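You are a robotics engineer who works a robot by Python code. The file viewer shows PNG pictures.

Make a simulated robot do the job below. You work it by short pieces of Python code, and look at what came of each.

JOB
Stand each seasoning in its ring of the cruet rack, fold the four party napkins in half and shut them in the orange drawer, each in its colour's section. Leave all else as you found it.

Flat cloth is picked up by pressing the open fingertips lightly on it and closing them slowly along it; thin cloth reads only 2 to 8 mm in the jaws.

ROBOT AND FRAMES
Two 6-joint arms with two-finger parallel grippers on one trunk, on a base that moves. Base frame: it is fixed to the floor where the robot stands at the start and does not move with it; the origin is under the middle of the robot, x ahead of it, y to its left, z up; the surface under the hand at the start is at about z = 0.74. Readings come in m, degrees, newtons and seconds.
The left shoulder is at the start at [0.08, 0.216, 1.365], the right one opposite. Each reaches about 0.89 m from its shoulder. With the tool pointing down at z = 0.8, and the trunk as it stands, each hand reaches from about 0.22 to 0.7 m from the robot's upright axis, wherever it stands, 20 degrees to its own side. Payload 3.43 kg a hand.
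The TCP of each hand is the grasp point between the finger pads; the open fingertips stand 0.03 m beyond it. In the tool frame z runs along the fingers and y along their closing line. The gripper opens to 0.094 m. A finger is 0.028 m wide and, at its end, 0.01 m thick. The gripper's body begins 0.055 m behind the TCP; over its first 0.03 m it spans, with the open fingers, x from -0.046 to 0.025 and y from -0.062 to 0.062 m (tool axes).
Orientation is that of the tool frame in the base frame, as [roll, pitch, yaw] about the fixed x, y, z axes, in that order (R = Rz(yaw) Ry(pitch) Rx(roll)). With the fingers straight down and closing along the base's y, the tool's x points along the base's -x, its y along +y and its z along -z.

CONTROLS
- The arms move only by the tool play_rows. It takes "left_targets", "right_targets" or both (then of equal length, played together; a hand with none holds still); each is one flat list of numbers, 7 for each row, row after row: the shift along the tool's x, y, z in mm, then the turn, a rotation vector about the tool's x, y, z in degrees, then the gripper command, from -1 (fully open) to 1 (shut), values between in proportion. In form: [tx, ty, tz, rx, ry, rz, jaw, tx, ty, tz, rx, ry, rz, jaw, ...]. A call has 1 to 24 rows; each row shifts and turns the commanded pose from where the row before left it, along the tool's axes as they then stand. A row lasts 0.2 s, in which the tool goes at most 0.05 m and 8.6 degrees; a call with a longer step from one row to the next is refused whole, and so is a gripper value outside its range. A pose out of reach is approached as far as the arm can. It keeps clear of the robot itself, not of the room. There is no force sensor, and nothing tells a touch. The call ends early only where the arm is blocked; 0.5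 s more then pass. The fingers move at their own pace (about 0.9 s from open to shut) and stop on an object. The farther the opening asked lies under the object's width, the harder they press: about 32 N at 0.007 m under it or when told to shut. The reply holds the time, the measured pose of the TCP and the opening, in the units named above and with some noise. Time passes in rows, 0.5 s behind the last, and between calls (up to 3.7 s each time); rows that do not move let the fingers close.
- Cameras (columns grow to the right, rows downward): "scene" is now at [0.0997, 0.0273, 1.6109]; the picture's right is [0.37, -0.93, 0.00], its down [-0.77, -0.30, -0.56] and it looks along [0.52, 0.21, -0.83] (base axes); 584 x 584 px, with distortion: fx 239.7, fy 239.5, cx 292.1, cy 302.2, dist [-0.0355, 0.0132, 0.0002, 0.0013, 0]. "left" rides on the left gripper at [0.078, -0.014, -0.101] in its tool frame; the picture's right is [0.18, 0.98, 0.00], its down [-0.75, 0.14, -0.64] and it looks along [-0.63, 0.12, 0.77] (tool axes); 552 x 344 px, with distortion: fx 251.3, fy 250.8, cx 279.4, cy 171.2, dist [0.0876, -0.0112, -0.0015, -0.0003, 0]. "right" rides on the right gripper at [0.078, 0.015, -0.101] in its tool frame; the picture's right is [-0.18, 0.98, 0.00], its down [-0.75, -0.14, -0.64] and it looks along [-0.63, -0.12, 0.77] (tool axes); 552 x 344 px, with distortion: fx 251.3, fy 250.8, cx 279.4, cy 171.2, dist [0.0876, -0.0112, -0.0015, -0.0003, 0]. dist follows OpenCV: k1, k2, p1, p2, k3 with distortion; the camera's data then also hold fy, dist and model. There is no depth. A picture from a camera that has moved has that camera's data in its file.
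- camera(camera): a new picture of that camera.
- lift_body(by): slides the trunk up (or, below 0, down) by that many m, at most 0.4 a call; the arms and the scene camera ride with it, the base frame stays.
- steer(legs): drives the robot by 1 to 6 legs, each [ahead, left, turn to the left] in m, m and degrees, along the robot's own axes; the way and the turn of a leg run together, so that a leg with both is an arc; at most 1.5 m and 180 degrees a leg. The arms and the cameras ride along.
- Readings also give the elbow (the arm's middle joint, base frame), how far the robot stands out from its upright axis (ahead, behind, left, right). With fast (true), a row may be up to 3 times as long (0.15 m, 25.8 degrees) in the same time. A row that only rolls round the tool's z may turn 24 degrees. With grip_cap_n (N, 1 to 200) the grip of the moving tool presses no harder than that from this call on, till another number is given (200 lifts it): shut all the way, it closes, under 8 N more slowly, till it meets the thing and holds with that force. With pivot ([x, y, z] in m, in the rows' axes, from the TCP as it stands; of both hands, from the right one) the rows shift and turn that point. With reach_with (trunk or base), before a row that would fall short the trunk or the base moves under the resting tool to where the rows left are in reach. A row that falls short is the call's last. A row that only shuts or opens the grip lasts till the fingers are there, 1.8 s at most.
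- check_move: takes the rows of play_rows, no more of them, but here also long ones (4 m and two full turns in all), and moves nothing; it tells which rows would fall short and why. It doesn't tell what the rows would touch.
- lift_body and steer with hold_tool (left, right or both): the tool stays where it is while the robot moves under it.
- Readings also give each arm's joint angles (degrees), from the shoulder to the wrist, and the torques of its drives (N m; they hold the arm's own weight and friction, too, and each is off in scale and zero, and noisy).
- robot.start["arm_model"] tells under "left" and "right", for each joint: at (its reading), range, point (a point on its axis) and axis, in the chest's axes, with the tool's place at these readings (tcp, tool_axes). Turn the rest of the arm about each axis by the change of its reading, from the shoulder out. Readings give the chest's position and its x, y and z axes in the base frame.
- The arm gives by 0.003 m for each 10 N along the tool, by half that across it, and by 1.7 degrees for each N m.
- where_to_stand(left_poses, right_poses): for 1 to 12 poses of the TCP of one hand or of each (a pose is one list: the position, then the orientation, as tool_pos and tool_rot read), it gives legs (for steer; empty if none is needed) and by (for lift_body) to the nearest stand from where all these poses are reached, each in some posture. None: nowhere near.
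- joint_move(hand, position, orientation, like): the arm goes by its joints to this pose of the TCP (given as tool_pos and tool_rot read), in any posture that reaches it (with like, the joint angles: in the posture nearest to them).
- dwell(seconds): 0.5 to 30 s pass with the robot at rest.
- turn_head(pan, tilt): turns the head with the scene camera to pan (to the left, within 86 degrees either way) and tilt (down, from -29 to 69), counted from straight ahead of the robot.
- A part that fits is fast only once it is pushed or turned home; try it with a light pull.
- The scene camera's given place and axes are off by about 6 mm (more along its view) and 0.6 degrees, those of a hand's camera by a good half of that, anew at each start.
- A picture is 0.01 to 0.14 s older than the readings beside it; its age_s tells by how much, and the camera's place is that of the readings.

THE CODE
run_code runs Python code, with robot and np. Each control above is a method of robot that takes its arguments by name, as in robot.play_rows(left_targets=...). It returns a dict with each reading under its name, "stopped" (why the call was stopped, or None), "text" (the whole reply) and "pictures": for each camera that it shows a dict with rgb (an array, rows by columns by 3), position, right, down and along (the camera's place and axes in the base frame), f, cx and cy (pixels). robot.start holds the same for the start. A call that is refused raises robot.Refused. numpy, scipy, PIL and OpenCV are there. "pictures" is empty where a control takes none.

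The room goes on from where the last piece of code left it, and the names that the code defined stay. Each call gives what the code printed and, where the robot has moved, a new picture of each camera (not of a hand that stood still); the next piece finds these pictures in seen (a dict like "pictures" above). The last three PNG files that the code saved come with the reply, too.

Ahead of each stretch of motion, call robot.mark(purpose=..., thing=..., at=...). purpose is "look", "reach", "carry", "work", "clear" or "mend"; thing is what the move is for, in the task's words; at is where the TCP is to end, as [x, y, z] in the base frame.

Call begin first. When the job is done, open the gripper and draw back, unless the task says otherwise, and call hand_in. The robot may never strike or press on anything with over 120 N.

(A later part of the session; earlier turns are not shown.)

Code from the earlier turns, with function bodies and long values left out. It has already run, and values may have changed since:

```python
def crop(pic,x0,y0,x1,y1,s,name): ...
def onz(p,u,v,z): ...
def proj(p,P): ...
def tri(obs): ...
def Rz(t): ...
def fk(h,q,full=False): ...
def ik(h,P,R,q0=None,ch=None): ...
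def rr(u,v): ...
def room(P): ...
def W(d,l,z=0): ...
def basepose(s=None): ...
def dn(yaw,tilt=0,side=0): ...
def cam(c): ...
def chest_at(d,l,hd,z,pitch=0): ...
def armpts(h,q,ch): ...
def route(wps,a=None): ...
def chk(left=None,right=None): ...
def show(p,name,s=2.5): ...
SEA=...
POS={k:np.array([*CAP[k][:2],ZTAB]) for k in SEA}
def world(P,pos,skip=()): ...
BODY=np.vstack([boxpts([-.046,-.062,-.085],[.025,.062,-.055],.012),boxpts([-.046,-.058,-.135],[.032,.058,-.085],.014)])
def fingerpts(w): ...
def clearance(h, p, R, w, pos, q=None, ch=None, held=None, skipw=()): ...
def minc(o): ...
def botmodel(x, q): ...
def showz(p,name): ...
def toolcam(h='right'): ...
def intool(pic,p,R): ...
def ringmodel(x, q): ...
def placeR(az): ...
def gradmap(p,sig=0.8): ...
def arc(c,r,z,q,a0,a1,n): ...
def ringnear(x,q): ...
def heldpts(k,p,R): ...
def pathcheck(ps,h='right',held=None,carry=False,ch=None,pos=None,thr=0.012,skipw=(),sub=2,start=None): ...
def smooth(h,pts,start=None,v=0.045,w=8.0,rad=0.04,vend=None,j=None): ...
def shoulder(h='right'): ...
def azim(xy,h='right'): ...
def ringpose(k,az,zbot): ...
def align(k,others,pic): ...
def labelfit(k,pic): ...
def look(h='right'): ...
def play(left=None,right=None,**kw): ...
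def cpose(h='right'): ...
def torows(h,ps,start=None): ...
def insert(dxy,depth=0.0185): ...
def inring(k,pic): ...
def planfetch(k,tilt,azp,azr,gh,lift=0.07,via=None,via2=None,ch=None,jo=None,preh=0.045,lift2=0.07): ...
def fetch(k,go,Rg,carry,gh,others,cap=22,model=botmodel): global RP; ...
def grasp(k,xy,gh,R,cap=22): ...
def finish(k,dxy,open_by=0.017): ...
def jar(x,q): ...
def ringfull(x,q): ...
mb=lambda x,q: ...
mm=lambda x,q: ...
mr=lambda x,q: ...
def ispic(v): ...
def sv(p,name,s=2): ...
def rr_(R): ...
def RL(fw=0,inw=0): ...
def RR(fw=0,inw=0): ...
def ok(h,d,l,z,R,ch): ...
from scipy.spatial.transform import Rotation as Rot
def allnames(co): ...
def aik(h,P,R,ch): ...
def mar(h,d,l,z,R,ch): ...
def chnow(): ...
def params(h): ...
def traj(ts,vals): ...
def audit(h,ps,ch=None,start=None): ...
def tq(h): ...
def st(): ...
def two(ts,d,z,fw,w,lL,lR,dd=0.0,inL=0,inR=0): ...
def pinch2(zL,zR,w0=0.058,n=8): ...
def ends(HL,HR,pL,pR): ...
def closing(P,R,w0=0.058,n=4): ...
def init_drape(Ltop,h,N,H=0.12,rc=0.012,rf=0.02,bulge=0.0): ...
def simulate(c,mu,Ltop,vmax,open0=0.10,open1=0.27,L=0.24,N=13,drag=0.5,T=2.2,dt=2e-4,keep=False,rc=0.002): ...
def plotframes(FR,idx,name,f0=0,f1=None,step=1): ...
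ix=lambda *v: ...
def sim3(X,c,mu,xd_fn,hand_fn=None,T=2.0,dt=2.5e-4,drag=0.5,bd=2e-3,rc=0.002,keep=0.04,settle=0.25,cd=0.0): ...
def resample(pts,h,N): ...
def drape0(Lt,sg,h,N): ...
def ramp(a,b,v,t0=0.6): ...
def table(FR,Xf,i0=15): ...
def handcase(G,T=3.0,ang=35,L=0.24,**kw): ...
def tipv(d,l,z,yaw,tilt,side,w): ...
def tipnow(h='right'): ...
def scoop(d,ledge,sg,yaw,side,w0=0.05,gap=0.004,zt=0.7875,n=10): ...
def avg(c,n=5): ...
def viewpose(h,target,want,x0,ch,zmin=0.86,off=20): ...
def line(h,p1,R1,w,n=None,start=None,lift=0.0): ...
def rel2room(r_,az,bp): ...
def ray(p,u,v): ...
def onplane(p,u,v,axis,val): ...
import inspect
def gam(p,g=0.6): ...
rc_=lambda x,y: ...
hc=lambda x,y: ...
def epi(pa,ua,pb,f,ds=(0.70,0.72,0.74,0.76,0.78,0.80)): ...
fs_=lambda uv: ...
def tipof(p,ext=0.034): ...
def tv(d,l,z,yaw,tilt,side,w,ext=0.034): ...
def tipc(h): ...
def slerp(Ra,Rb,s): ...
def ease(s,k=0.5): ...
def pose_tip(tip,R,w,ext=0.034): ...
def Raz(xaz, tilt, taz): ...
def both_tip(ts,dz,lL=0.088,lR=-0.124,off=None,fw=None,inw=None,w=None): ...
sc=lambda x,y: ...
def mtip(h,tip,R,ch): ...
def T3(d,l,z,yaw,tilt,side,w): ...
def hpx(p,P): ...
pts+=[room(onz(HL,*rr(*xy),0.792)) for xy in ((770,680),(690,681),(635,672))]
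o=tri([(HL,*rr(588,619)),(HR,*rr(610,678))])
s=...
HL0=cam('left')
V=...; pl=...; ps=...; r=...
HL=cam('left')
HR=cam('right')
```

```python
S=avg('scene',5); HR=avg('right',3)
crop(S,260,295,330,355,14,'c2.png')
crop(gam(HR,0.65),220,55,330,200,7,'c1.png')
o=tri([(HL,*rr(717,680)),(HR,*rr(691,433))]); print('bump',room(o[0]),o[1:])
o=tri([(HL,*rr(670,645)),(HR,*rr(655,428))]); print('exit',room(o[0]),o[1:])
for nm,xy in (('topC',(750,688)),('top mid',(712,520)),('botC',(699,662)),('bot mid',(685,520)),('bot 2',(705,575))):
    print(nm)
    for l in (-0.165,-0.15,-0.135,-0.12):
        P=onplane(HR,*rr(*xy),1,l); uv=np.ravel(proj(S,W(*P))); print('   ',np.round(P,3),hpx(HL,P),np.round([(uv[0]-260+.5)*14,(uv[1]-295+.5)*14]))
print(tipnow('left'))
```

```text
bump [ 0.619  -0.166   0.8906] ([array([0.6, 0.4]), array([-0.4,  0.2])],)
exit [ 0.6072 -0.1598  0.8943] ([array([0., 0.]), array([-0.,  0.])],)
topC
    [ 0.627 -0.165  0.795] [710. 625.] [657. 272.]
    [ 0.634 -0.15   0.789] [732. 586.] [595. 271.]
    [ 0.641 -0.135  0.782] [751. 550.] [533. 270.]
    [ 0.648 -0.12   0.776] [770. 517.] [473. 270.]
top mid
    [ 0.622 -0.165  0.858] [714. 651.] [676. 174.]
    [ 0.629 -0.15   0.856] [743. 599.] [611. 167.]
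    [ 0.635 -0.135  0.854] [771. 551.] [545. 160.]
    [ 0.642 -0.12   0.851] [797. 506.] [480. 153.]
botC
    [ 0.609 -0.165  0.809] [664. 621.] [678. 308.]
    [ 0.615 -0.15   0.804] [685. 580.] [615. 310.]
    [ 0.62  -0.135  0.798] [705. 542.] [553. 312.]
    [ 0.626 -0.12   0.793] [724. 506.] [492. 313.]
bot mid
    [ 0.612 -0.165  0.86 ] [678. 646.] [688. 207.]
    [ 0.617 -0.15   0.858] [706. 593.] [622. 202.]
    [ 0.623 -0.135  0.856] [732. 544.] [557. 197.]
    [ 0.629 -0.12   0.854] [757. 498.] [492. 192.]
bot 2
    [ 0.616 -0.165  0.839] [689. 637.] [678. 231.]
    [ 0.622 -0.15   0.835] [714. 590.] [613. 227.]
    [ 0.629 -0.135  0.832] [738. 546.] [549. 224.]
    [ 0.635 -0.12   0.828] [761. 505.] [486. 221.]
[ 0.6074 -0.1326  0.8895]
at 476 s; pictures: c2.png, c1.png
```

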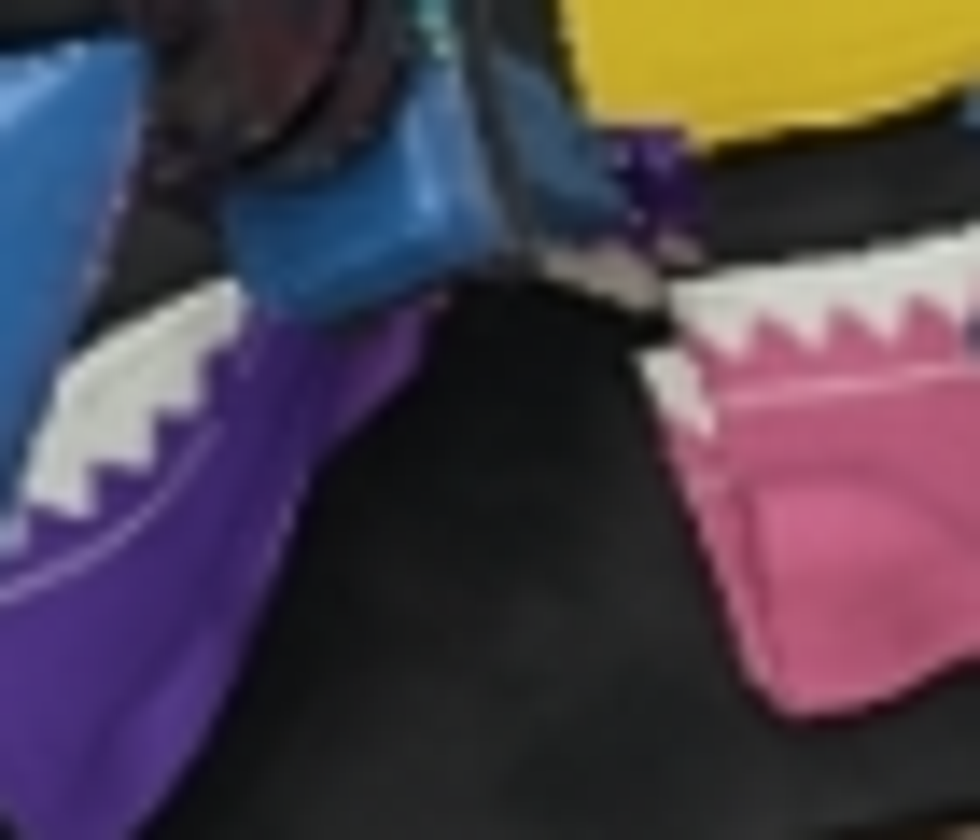

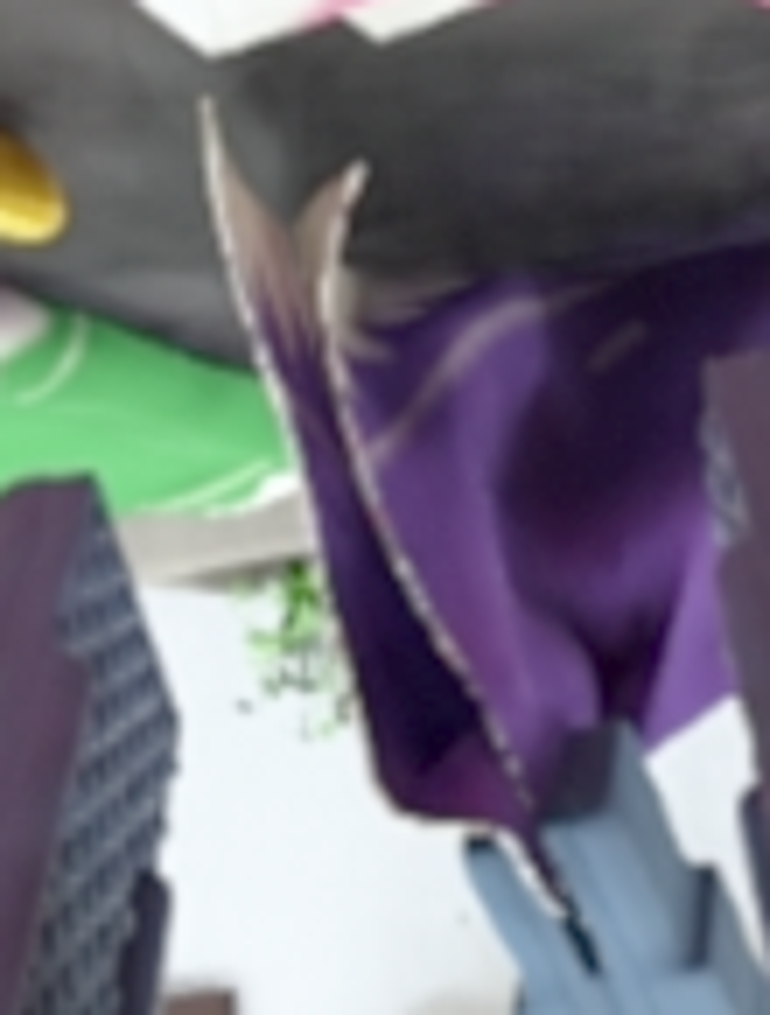

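```python
pr=list(params('right'))+[0.05]
V=[pr,T3(0.611,-0.198,0.866,84,53,0,0.05),T3(0.616,-0.139,0.848,85,54,0,0.05)]
ps=traj([0,3,7],V); audit('right',ps); print(chk(right=ps))
robot.mark(purpose='reach',thing='purple napkin',at=list(ps[-1][0]))
r=play(right=ps); print(r['bad'], st())
S=cam('scene'); HL=cam('left'); HR=cam('right')
show(gam(HL,0.8),'hl.png'); show(gam(HR,0.7),'hr.png')
```

```text
right 7 rows; step 0.018 m 4.2 deg; margin (8.0, 'q6', 1) end q [  1.  12.   0.  83.  54. -99. -91.]
every row is in reach
False l z 0.9153 w 0.0019 tq [11.49  7.22  0.59] | r z 0.8666 w 0.0497 tq [12.32  6.25  0.14]
at 477 s; pictures: scene, right, hl.png, hr.png
```

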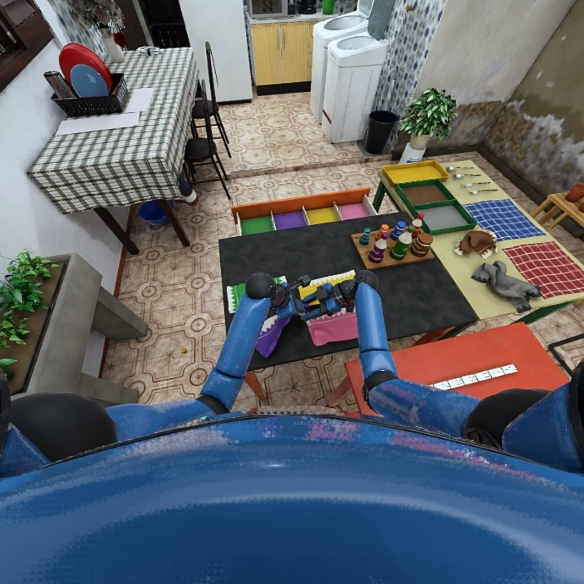

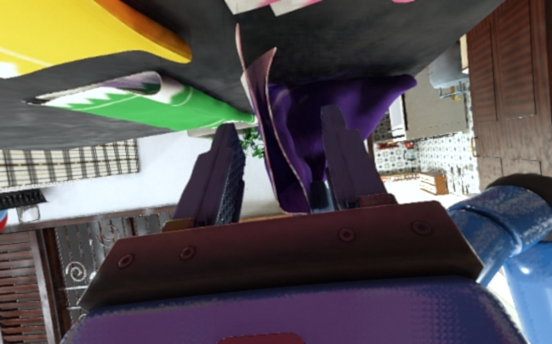

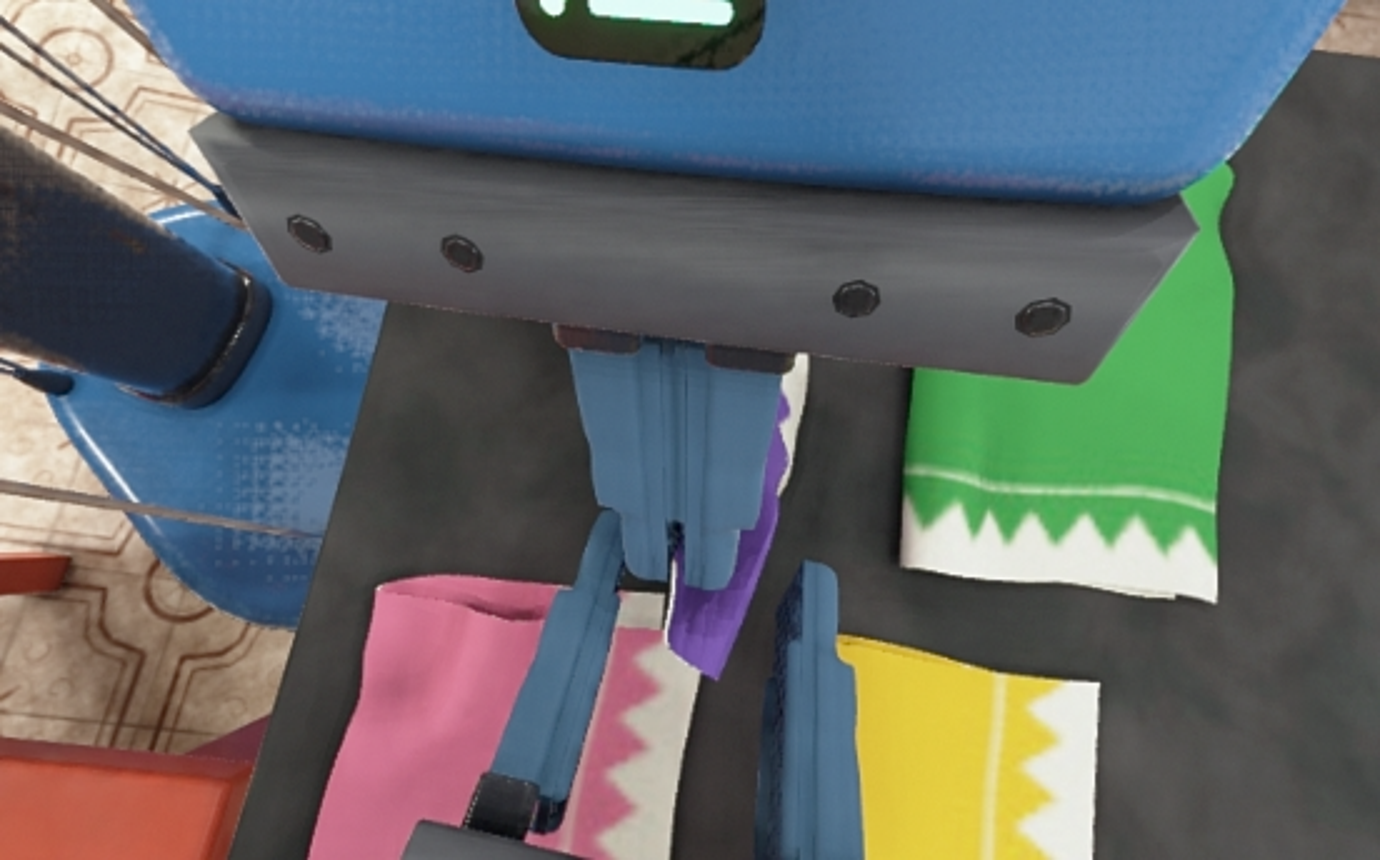

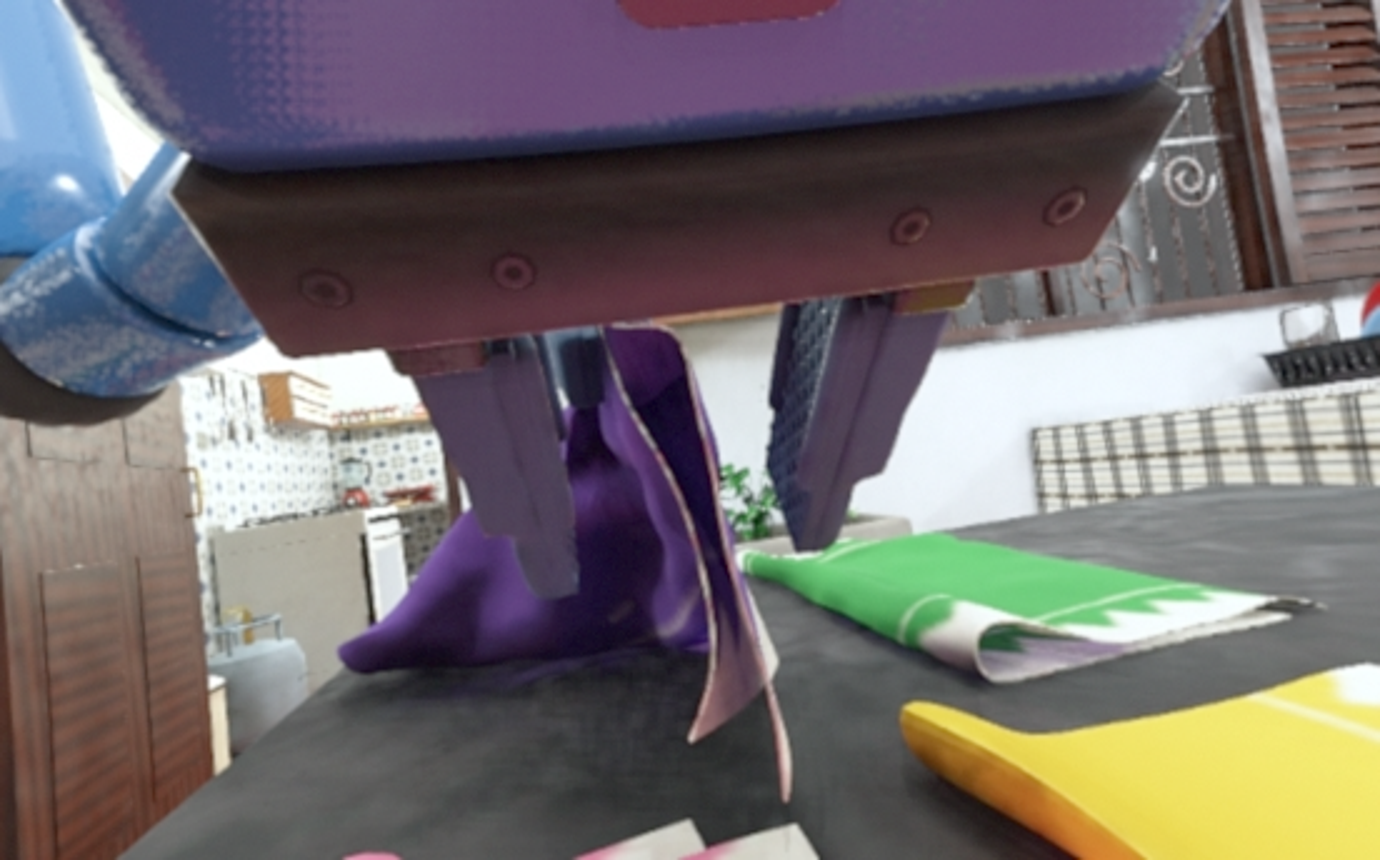

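```python
for P in ((0.609,-0.165,0.809),(0.615,-0.15,0.804),(0.612,-0.165,0.86),(0.617,-0.15,0.858),(0.623,-0.135,0.856),(0.616,-0.165,0.839),(0.622,-0.15,0.835),(0.629,-0.135,0.832),(0.622,-0.165,0.858),(0.629,-0.15,0.856),(0.622,-0.175,0.799)):
    print(P,hpx(HR,P))
print(tipnow('right'))
```

```text
(0.609, -0.165, 0.809) [694. 743.]
(0.615, -0.15, 0.804) [709. 733.]
(0.612, -0.165, 0.86) [671. 482.]
(0.617, -0.15, 0.858) [681. 488.]
(0.623, -0.135, 0.856) [693. 491.]
(0.616, -0.165, 0.839) [705. 582.]
(0.622, -0.15, 0.835) [717. 584.]
(0.629, -0.135, 0.832) [730. 582.]
(0.622, -0.165, 0.858) [719. 485.]
(0.629, -0.15, 0.856) [732. 488.]
(0.622, -0.175, 0.799) [783. 807.]
[ 0.6183 -0.1386  0.8488]
at 477 s; pictures: none, as the robot has not moved
```

```python
pr=list(params('right'))+[0.05]
V=[pr,T3(0.617,-0.131,0.846,85,54,0,0.04),T3(0.618,-0.131,0.846,85,54,0,0.0)]
ps=traj([0,1,5],V); ps+=[ps[-1]]
r=play(right=ps); print(r['bad'], st())
S=cam('scene'); HL=cam('left'); HR=cam('right')
show(gam(HL,0.8),'hl.png'); show(gam(HR,0.7),'hr.png')
```

```text
False l z 0.9157 w 0.0020 tq [11.92  7.45  0.6 ] | r z 0.8641 w 0.0067 tq [13.26  5.87  0.14]
at 484 s; pictures: scene, right, hl.png, hr.png
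```

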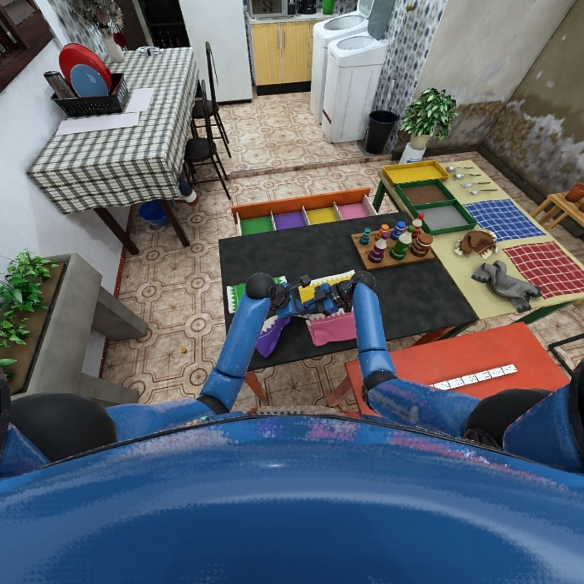

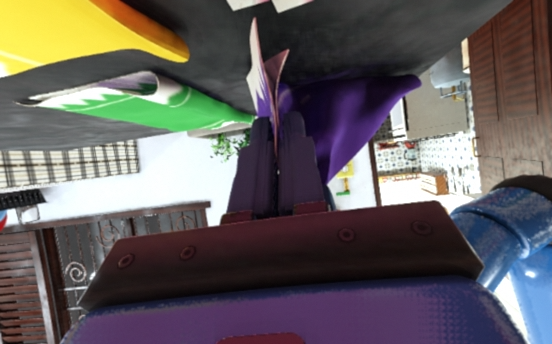

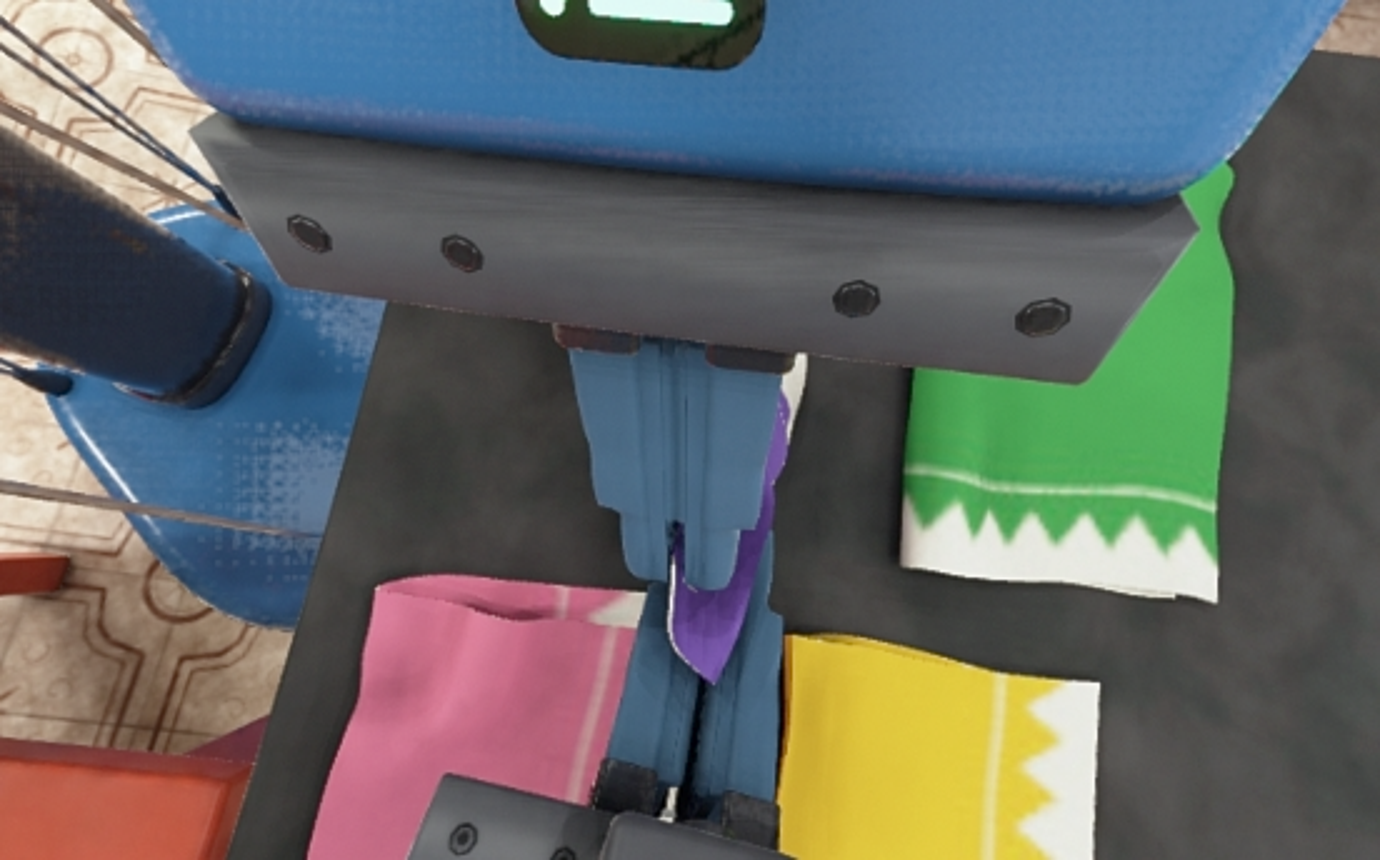

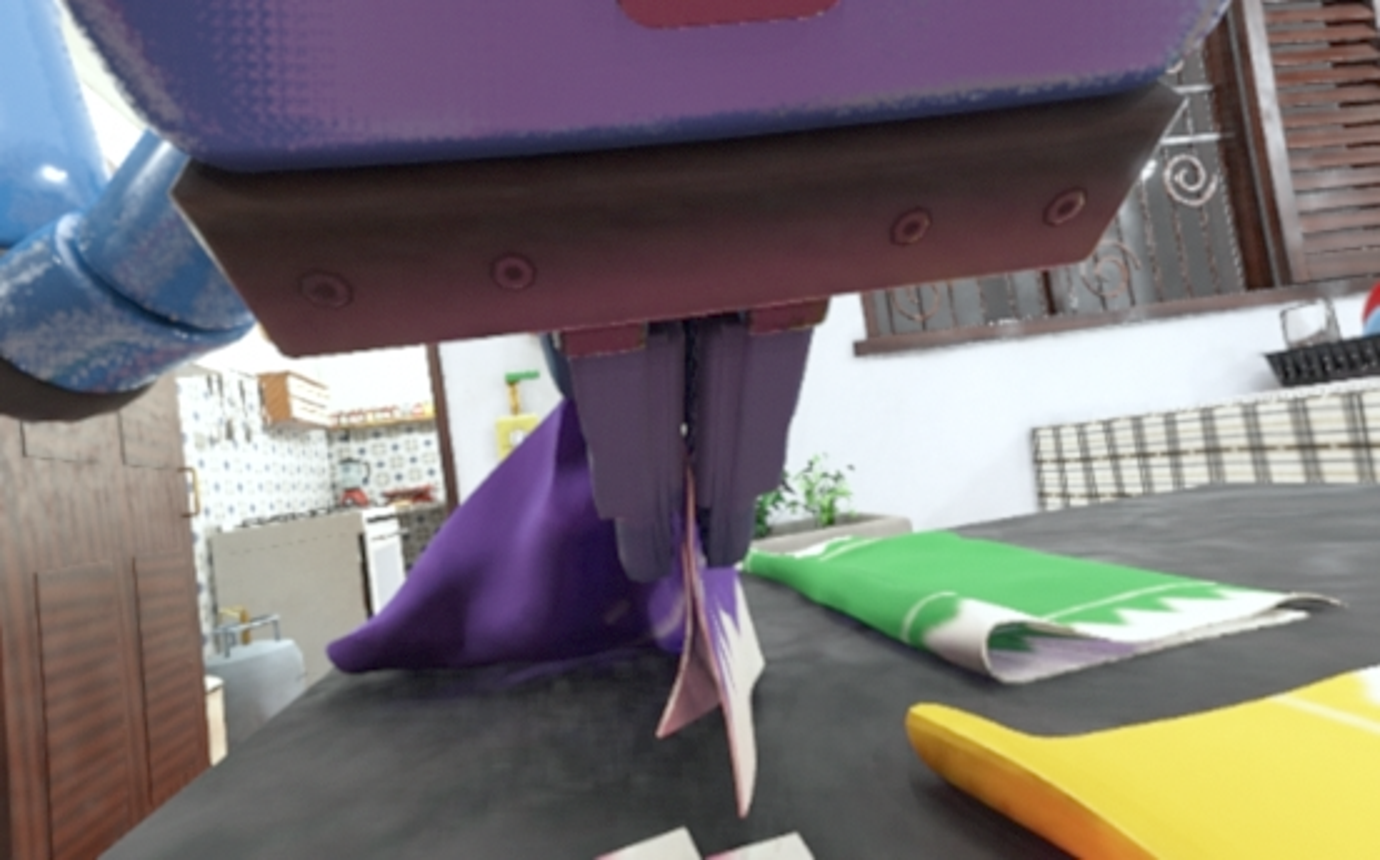

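```python
def tipc(h): 
    p=cpose(h); return room(p[0]+p[1][:,2]*0.03)
pl=list(params('left')); pr=list(params('right')); tl=tipc('left')
VL=[pl+[0],pl+[0.024],pl+[0.024],T3(tl[0]-0.004,tl[1]+0.03,tl[2]+0.042,90,-29,-10,0.03),T3(0.63,0.05,0.985,90,-22,-28,0.04),T3(0.66,0.17,1.0,90,-15,-38,0.04),T3(0.66,0.17,1.0,90,-15,-38,0.04)]
tsL=[0,2,3,5,9,13,18]
VR=[pr+[0],pr+[0],T3(0.625,-0.112,0.89,86,45,-6,0),T3(0.645,-0.085,0.98,88,22,-24,0),T3(0.72,-0.11,1.075,90,-2,-45,0)]
tsR=[0,6,9,13,18]
psL=traj(tsL,VL); psR=traj(tsR,VR)
audit('left',psL); audit('right',psR); print(chk(left=psL,right=psR))
```

```text
left 18 rows; step 0.045 m 6.0 deg; margin (6.1, 'q4', 10) end q [ 21.  -6.   0. 141.  20. -98.  86.]
right 18 rows; step 0.028 m 8.0 deg; margin (11.9, 'q6', 13) end q [-31.  20.   0. 120. -15. -97. -78.]
every row is in reach
at 484 s; pictures: scene
```

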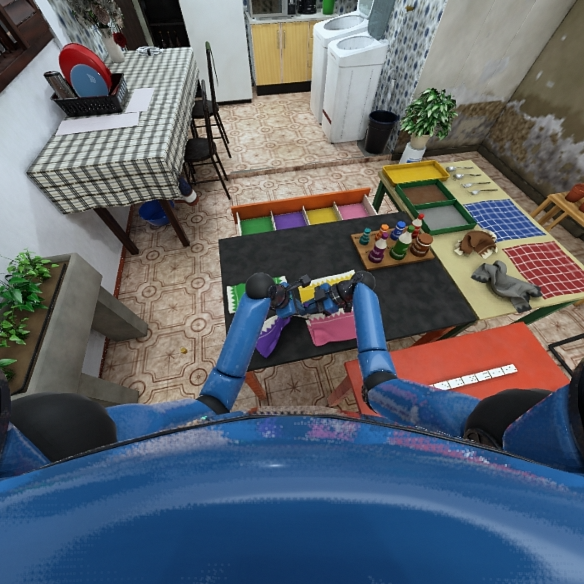

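```python
VR=[pr+[0],pr+[0],T3(0.625,-0.112,0.89,86,45,-6,0),T3(0.64,-0.085,0.98,88,22,-22,0),T3(0.68,-0.09,1.06,90,4,-42,0),T3(0.78,-0.13,1.085,90,-6,-52,0)]
tsR=[0,6,9,13,17,22]; tsL[-1]=22
psL=traj(tsL,VL); psR=traj(tsR,VR); audit('right',psR)
robot.mark(purpose='carry',thing='purple napkin',at=list(psR[-1][0]))
r=play(left=psL,right=psR); print(r['bad'], st())
S=cam('scene'); HL=cam('left'); HR=cam('right')
crop(S,220,190,360,330,7,'c1.png')
show(gam(HL,0.8),'hl.png'); show(gam(HR,0.7),'hr.png')
```

```text
right 22 rows; step 0.027 m 7.6 deg; margin (9.8, 'q6', 13) end q [-29.  24.   0. 111. -19. -86. -78.]
False l z 1.0226 w 0.0392 tq [7.11 6.19 0.79] | r z 1.1054 w 0.0066 tq [17.44  5.68  1.14]
at 495 s; pictures: scene, right, left, c1.png, hl.png, hr.png
```

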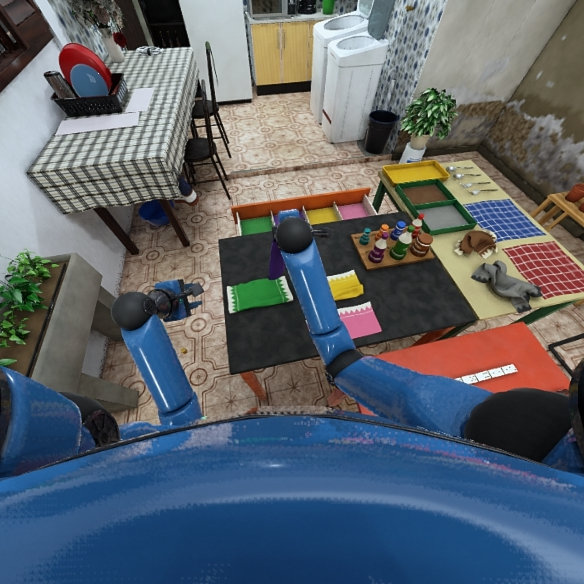

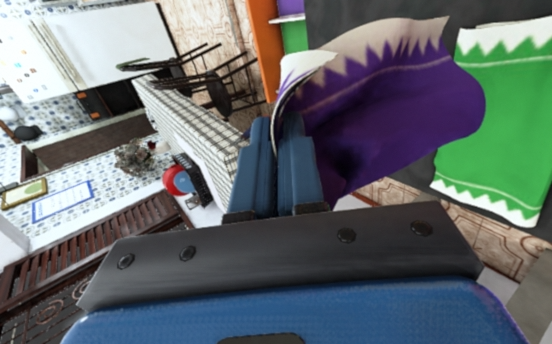

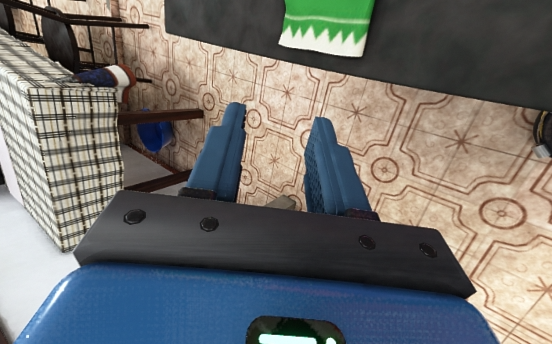

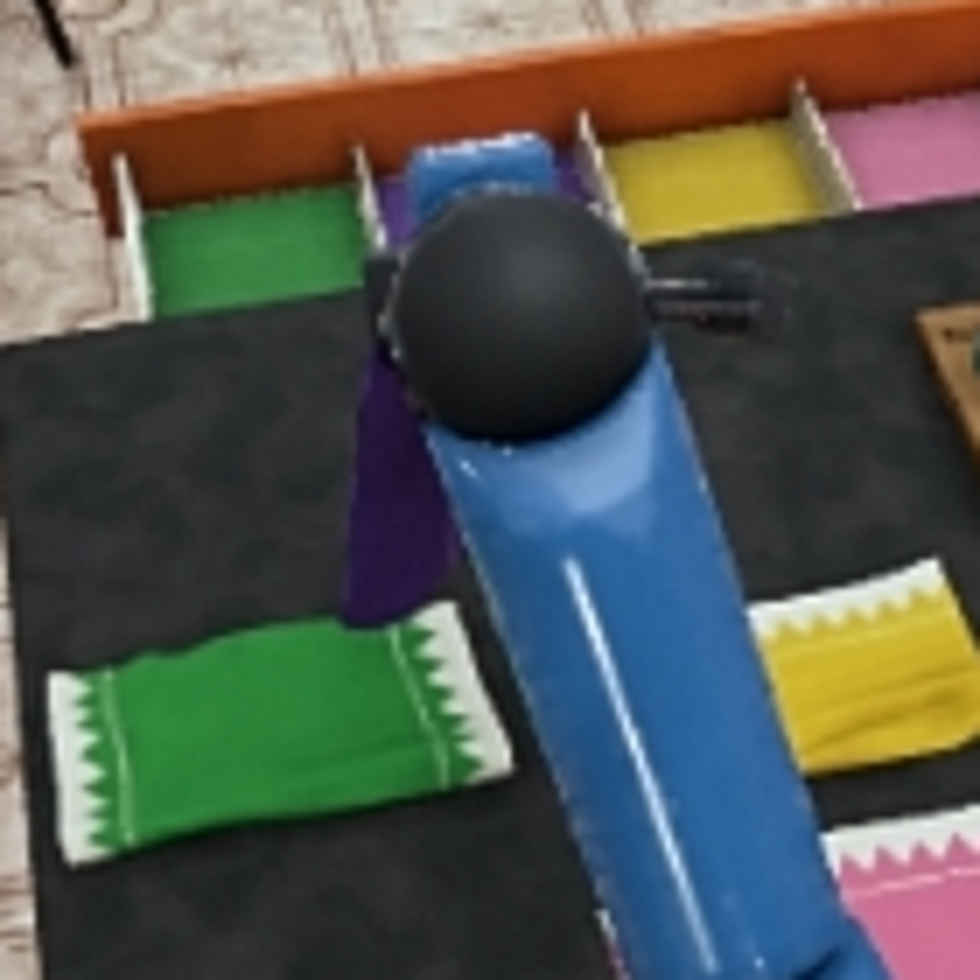

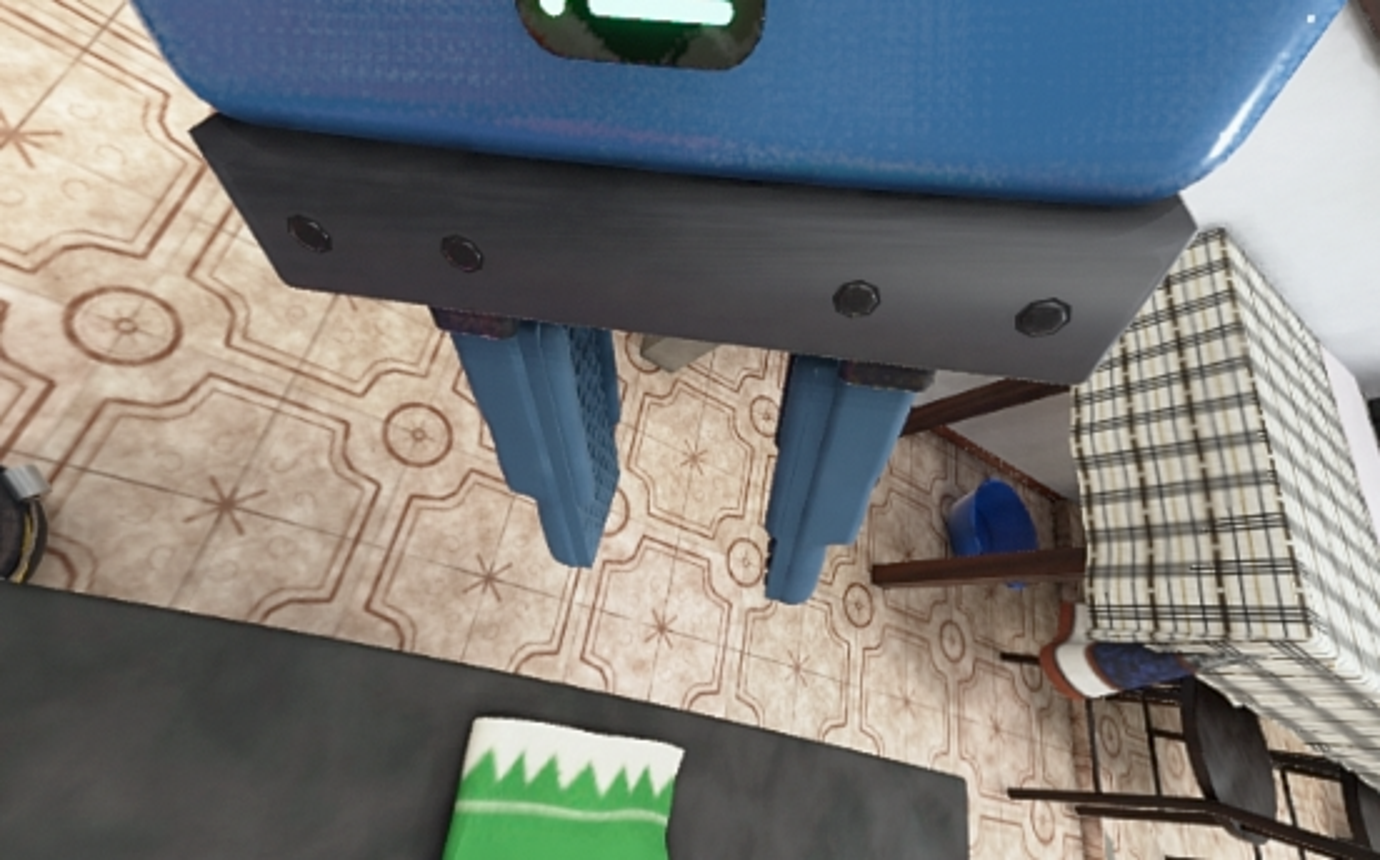

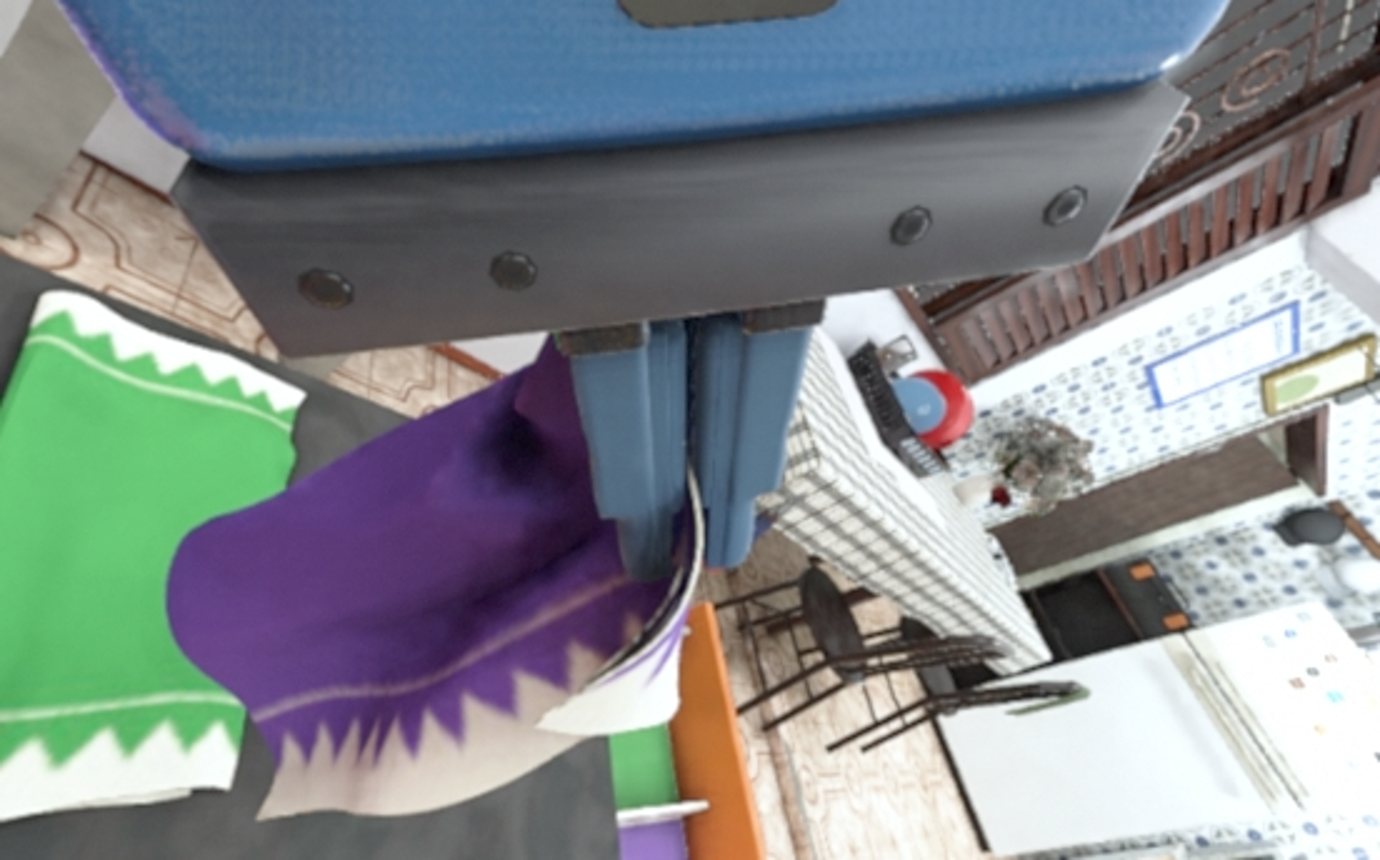

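```python
S=avg('scene',5); HR=cam('right')
crop(gam(S,0.7),245,205,315,295,11,'c1.png')
show(gam(HR,0.6),'hr.png'); print(tipnow('right'))
```

```text
[ 0.7819 -0.1285  1.087 ]
at 497 s; pictures: c1.png, hr.png
```

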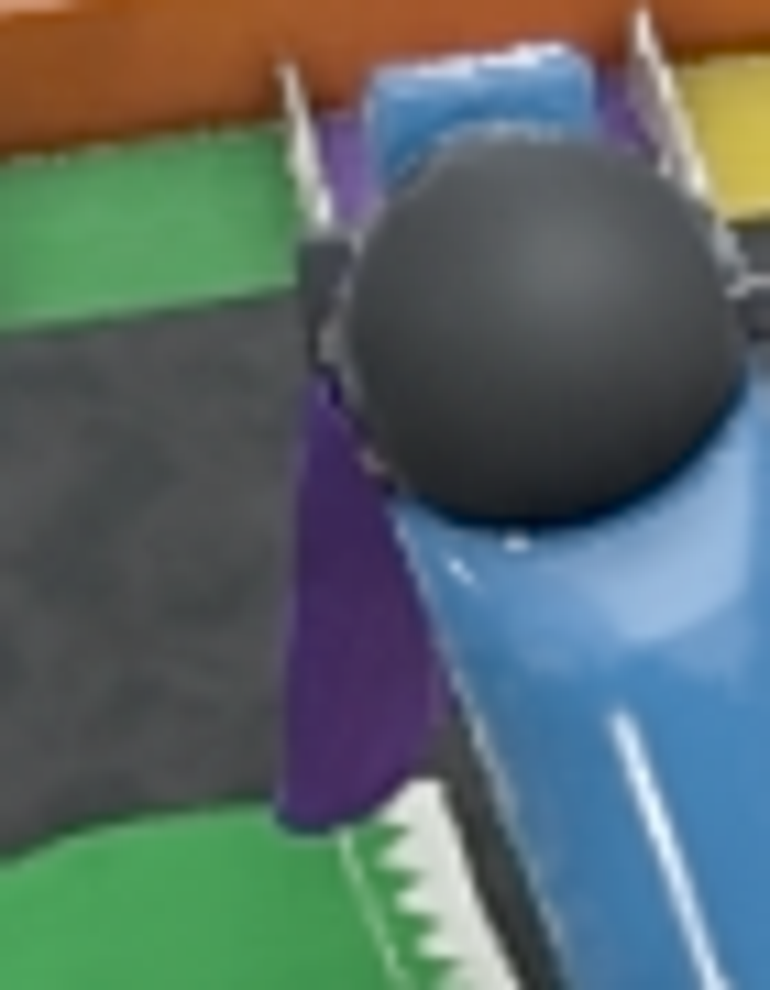

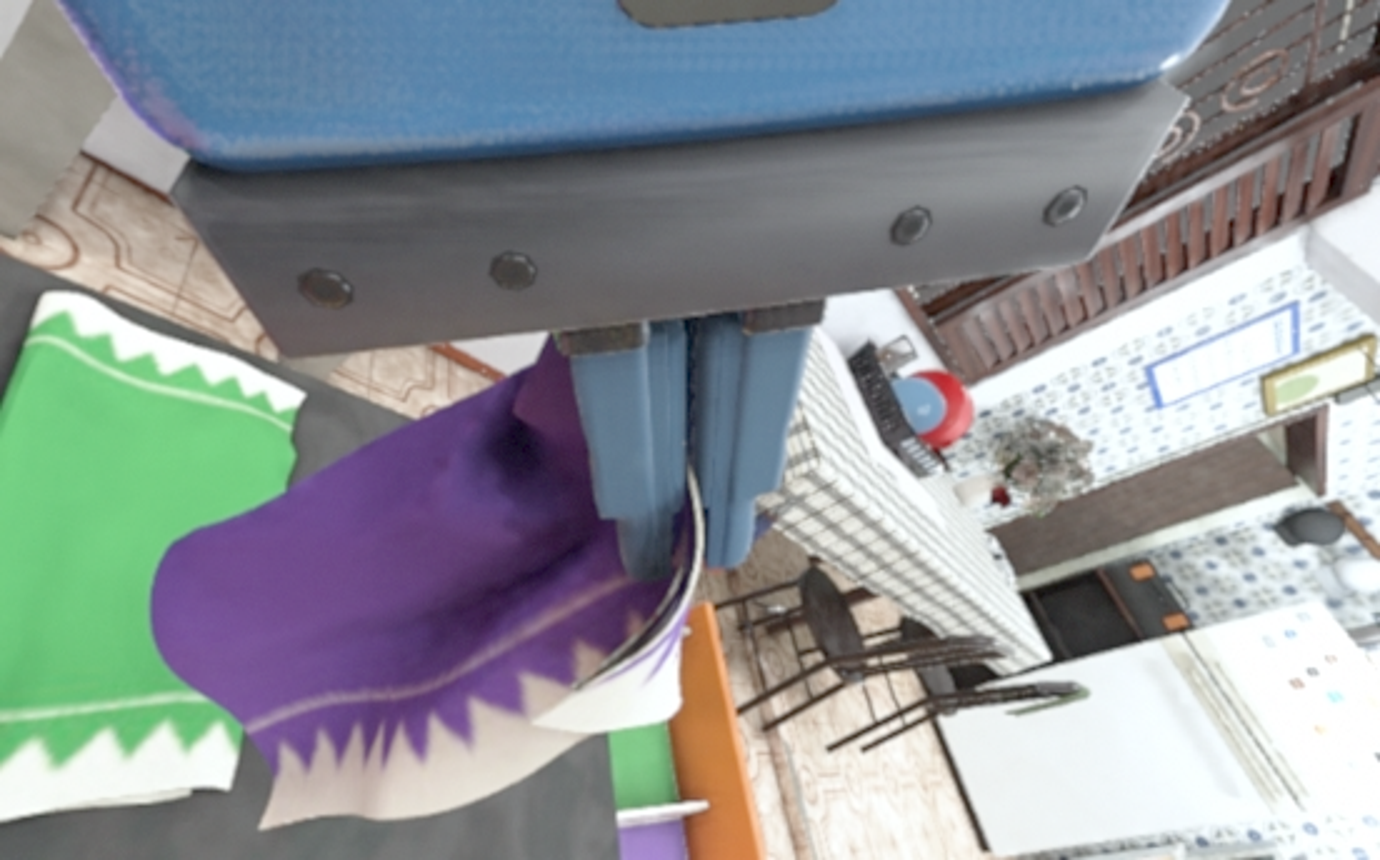

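```python
sc=lambda x,y:(245+x/11-0.5,205+y/11-0.5)
for z in (0.85,0.865,0.88):
    print(z,'R: corner',room(onz(HR,*rr(260,828),z)),'line',room(onz(HR,*rr(247,730),z)),'loop',room(onz(HR,*rr(152,610),z)),'top',room(onz(HR,*rr(185,535),z)))
    print('    S:',room(onz(S,*sc(277,815),z)),room(onz(S,*sc(320,835),z)),room(onz(S,*sc(400,790),z)),room(onz(S,*sc(440,720),z)))
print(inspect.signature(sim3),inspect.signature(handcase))
```

```text
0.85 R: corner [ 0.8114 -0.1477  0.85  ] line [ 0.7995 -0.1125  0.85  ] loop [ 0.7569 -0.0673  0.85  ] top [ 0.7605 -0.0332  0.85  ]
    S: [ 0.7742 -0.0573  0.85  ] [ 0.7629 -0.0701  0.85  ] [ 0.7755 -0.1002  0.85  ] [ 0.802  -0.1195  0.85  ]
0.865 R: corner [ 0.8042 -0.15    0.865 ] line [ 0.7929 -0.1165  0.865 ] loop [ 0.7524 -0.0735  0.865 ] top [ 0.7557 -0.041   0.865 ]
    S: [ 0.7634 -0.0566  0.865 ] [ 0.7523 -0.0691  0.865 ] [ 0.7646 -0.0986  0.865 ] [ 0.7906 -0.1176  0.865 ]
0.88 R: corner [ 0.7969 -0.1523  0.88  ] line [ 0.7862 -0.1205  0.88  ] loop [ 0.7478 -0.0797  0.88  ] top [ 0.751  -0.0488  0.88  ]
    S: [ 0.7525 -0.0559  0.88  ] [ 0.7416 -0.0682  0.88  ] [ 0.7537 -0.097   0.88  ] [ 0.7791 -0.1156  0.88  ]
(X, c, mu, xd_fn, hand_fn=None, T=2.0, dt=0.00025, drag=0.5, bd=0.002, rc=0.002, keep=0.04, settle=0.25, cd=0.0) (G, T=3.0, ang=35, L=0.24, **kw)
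at 497 s; pictures: none, as the robot has not moved
```

```python
print(POS); print(SEA)
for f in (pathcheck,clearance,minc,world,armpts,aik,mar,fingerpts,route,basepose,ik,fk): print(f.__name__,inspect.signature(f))
print(type(BODY),np.shape(BODY), np.min(BODY,0),np.max(BODY,0))
am=robot.start['arm_model']['right']; print({k:am[k] for k in ('at','point','axis','tcp')})
print(r['right_elbow'],r['right_joint angles'],r['chest position'],r['stands out'])
```

```text
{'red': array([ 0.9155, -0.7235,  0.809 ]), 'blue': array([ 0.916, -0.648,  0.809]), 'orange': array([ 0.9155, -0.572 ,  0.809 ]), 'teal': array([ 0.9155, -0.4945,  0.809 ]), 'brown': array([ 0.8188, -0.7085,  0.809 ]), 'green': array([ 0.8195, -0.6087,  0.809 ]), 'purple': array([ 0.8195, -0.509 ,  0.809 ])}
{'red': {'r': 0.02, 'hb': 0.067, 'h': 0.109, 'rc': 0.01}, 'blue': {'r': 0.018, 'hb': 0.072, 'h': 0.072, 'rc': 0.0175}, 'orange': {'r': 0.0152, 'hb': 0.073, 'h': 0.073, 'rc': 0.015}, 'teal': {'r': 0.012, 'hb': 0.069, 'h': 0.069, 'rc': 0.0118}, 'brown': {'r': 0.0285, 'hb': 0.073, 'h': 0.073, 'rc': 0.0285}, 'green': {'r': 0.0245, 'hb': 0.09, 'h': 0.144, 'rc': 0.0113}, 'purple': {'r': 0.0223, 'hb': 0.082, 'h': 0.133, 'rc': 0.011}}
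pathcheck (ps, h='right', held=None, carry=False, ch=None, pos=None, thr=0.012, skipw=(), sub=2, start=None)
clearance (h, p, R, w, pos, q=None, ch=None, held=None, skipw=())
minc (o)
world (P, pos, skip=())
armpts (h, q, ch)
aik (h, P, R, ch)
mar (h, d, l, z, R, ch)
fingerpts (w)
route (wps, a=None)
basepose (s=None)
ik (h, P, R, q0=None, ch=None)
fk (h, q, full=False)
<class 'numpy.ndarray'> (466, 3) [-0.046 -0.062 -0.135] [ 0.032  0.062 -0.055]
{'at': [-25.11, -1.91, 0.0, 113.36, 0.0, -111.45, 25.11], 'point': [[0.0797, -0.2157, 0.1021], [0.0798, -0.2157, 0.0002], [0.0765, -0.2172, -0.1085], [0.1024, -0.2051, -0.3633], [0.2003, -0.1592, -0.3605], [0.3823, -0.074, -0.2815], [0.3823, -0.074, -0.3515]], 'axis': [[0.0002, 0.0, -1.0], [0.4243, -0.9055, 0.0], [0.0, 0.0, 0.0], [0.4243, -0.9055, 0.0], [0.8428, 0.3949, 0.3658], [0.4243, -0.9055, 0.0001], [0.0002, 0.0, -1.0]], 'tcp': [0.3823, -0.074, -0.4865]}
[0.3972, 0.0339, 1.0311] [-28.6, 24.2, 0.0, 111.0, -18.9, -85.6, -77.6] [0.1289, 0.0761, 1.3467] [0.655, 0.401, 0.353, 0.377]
at 497 s; pictures: none, as the robot has not moved
```

```python
def Rp(az,pit,roll=0):
    # tool z at room azimuth az, pit degrees below horizontal; closing direction in the vertical plane, camera on the right
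    return dn(90+az,0,-(90-pit))@Rot.from_euler('z',roll,degrees=True).as_matrix()
R=Rp(-30,20); print(room(R[:,2])-room(np.zeros(3)), room(R[:,0])-room(np.zeros(3)))
chB=chest_at(0.1925,-0.023,38.1,1.15)
P=W(1.12,-0.59,0.9)-0.03*R[:,2]
a=aik('right',P,R,chB); print(a)
q=a[0] if isinstance(a,tuple) else a
o=clearance('right',P,R,0.004,POS,q=q,ch=chB); print(o)
ap=armpts('right',q,chB); print(type(ap), [np.shape(x) for x in ap] if isinstance(ap,(list,tuple)) else np.shape(ap))
```

```text
[ 0.8138 -0.4698 -0.342 ] [-0.5   -0.866  0.   ]
(array([ 69.97980473,  54.55770872,   0.        ,  43.89073404,
         3.70216876, -28.51460081, -93.89724532]), array([ 37.02019527,  66.05770872,  99.        ,  -4.40926596,
       160.29783124,  86.48539919,  78.10275468]))
{}
<class 'list'> [(3,), (3,), (3,), (3,)]
at 497 s; pictures: none, as the robot has not moved
```

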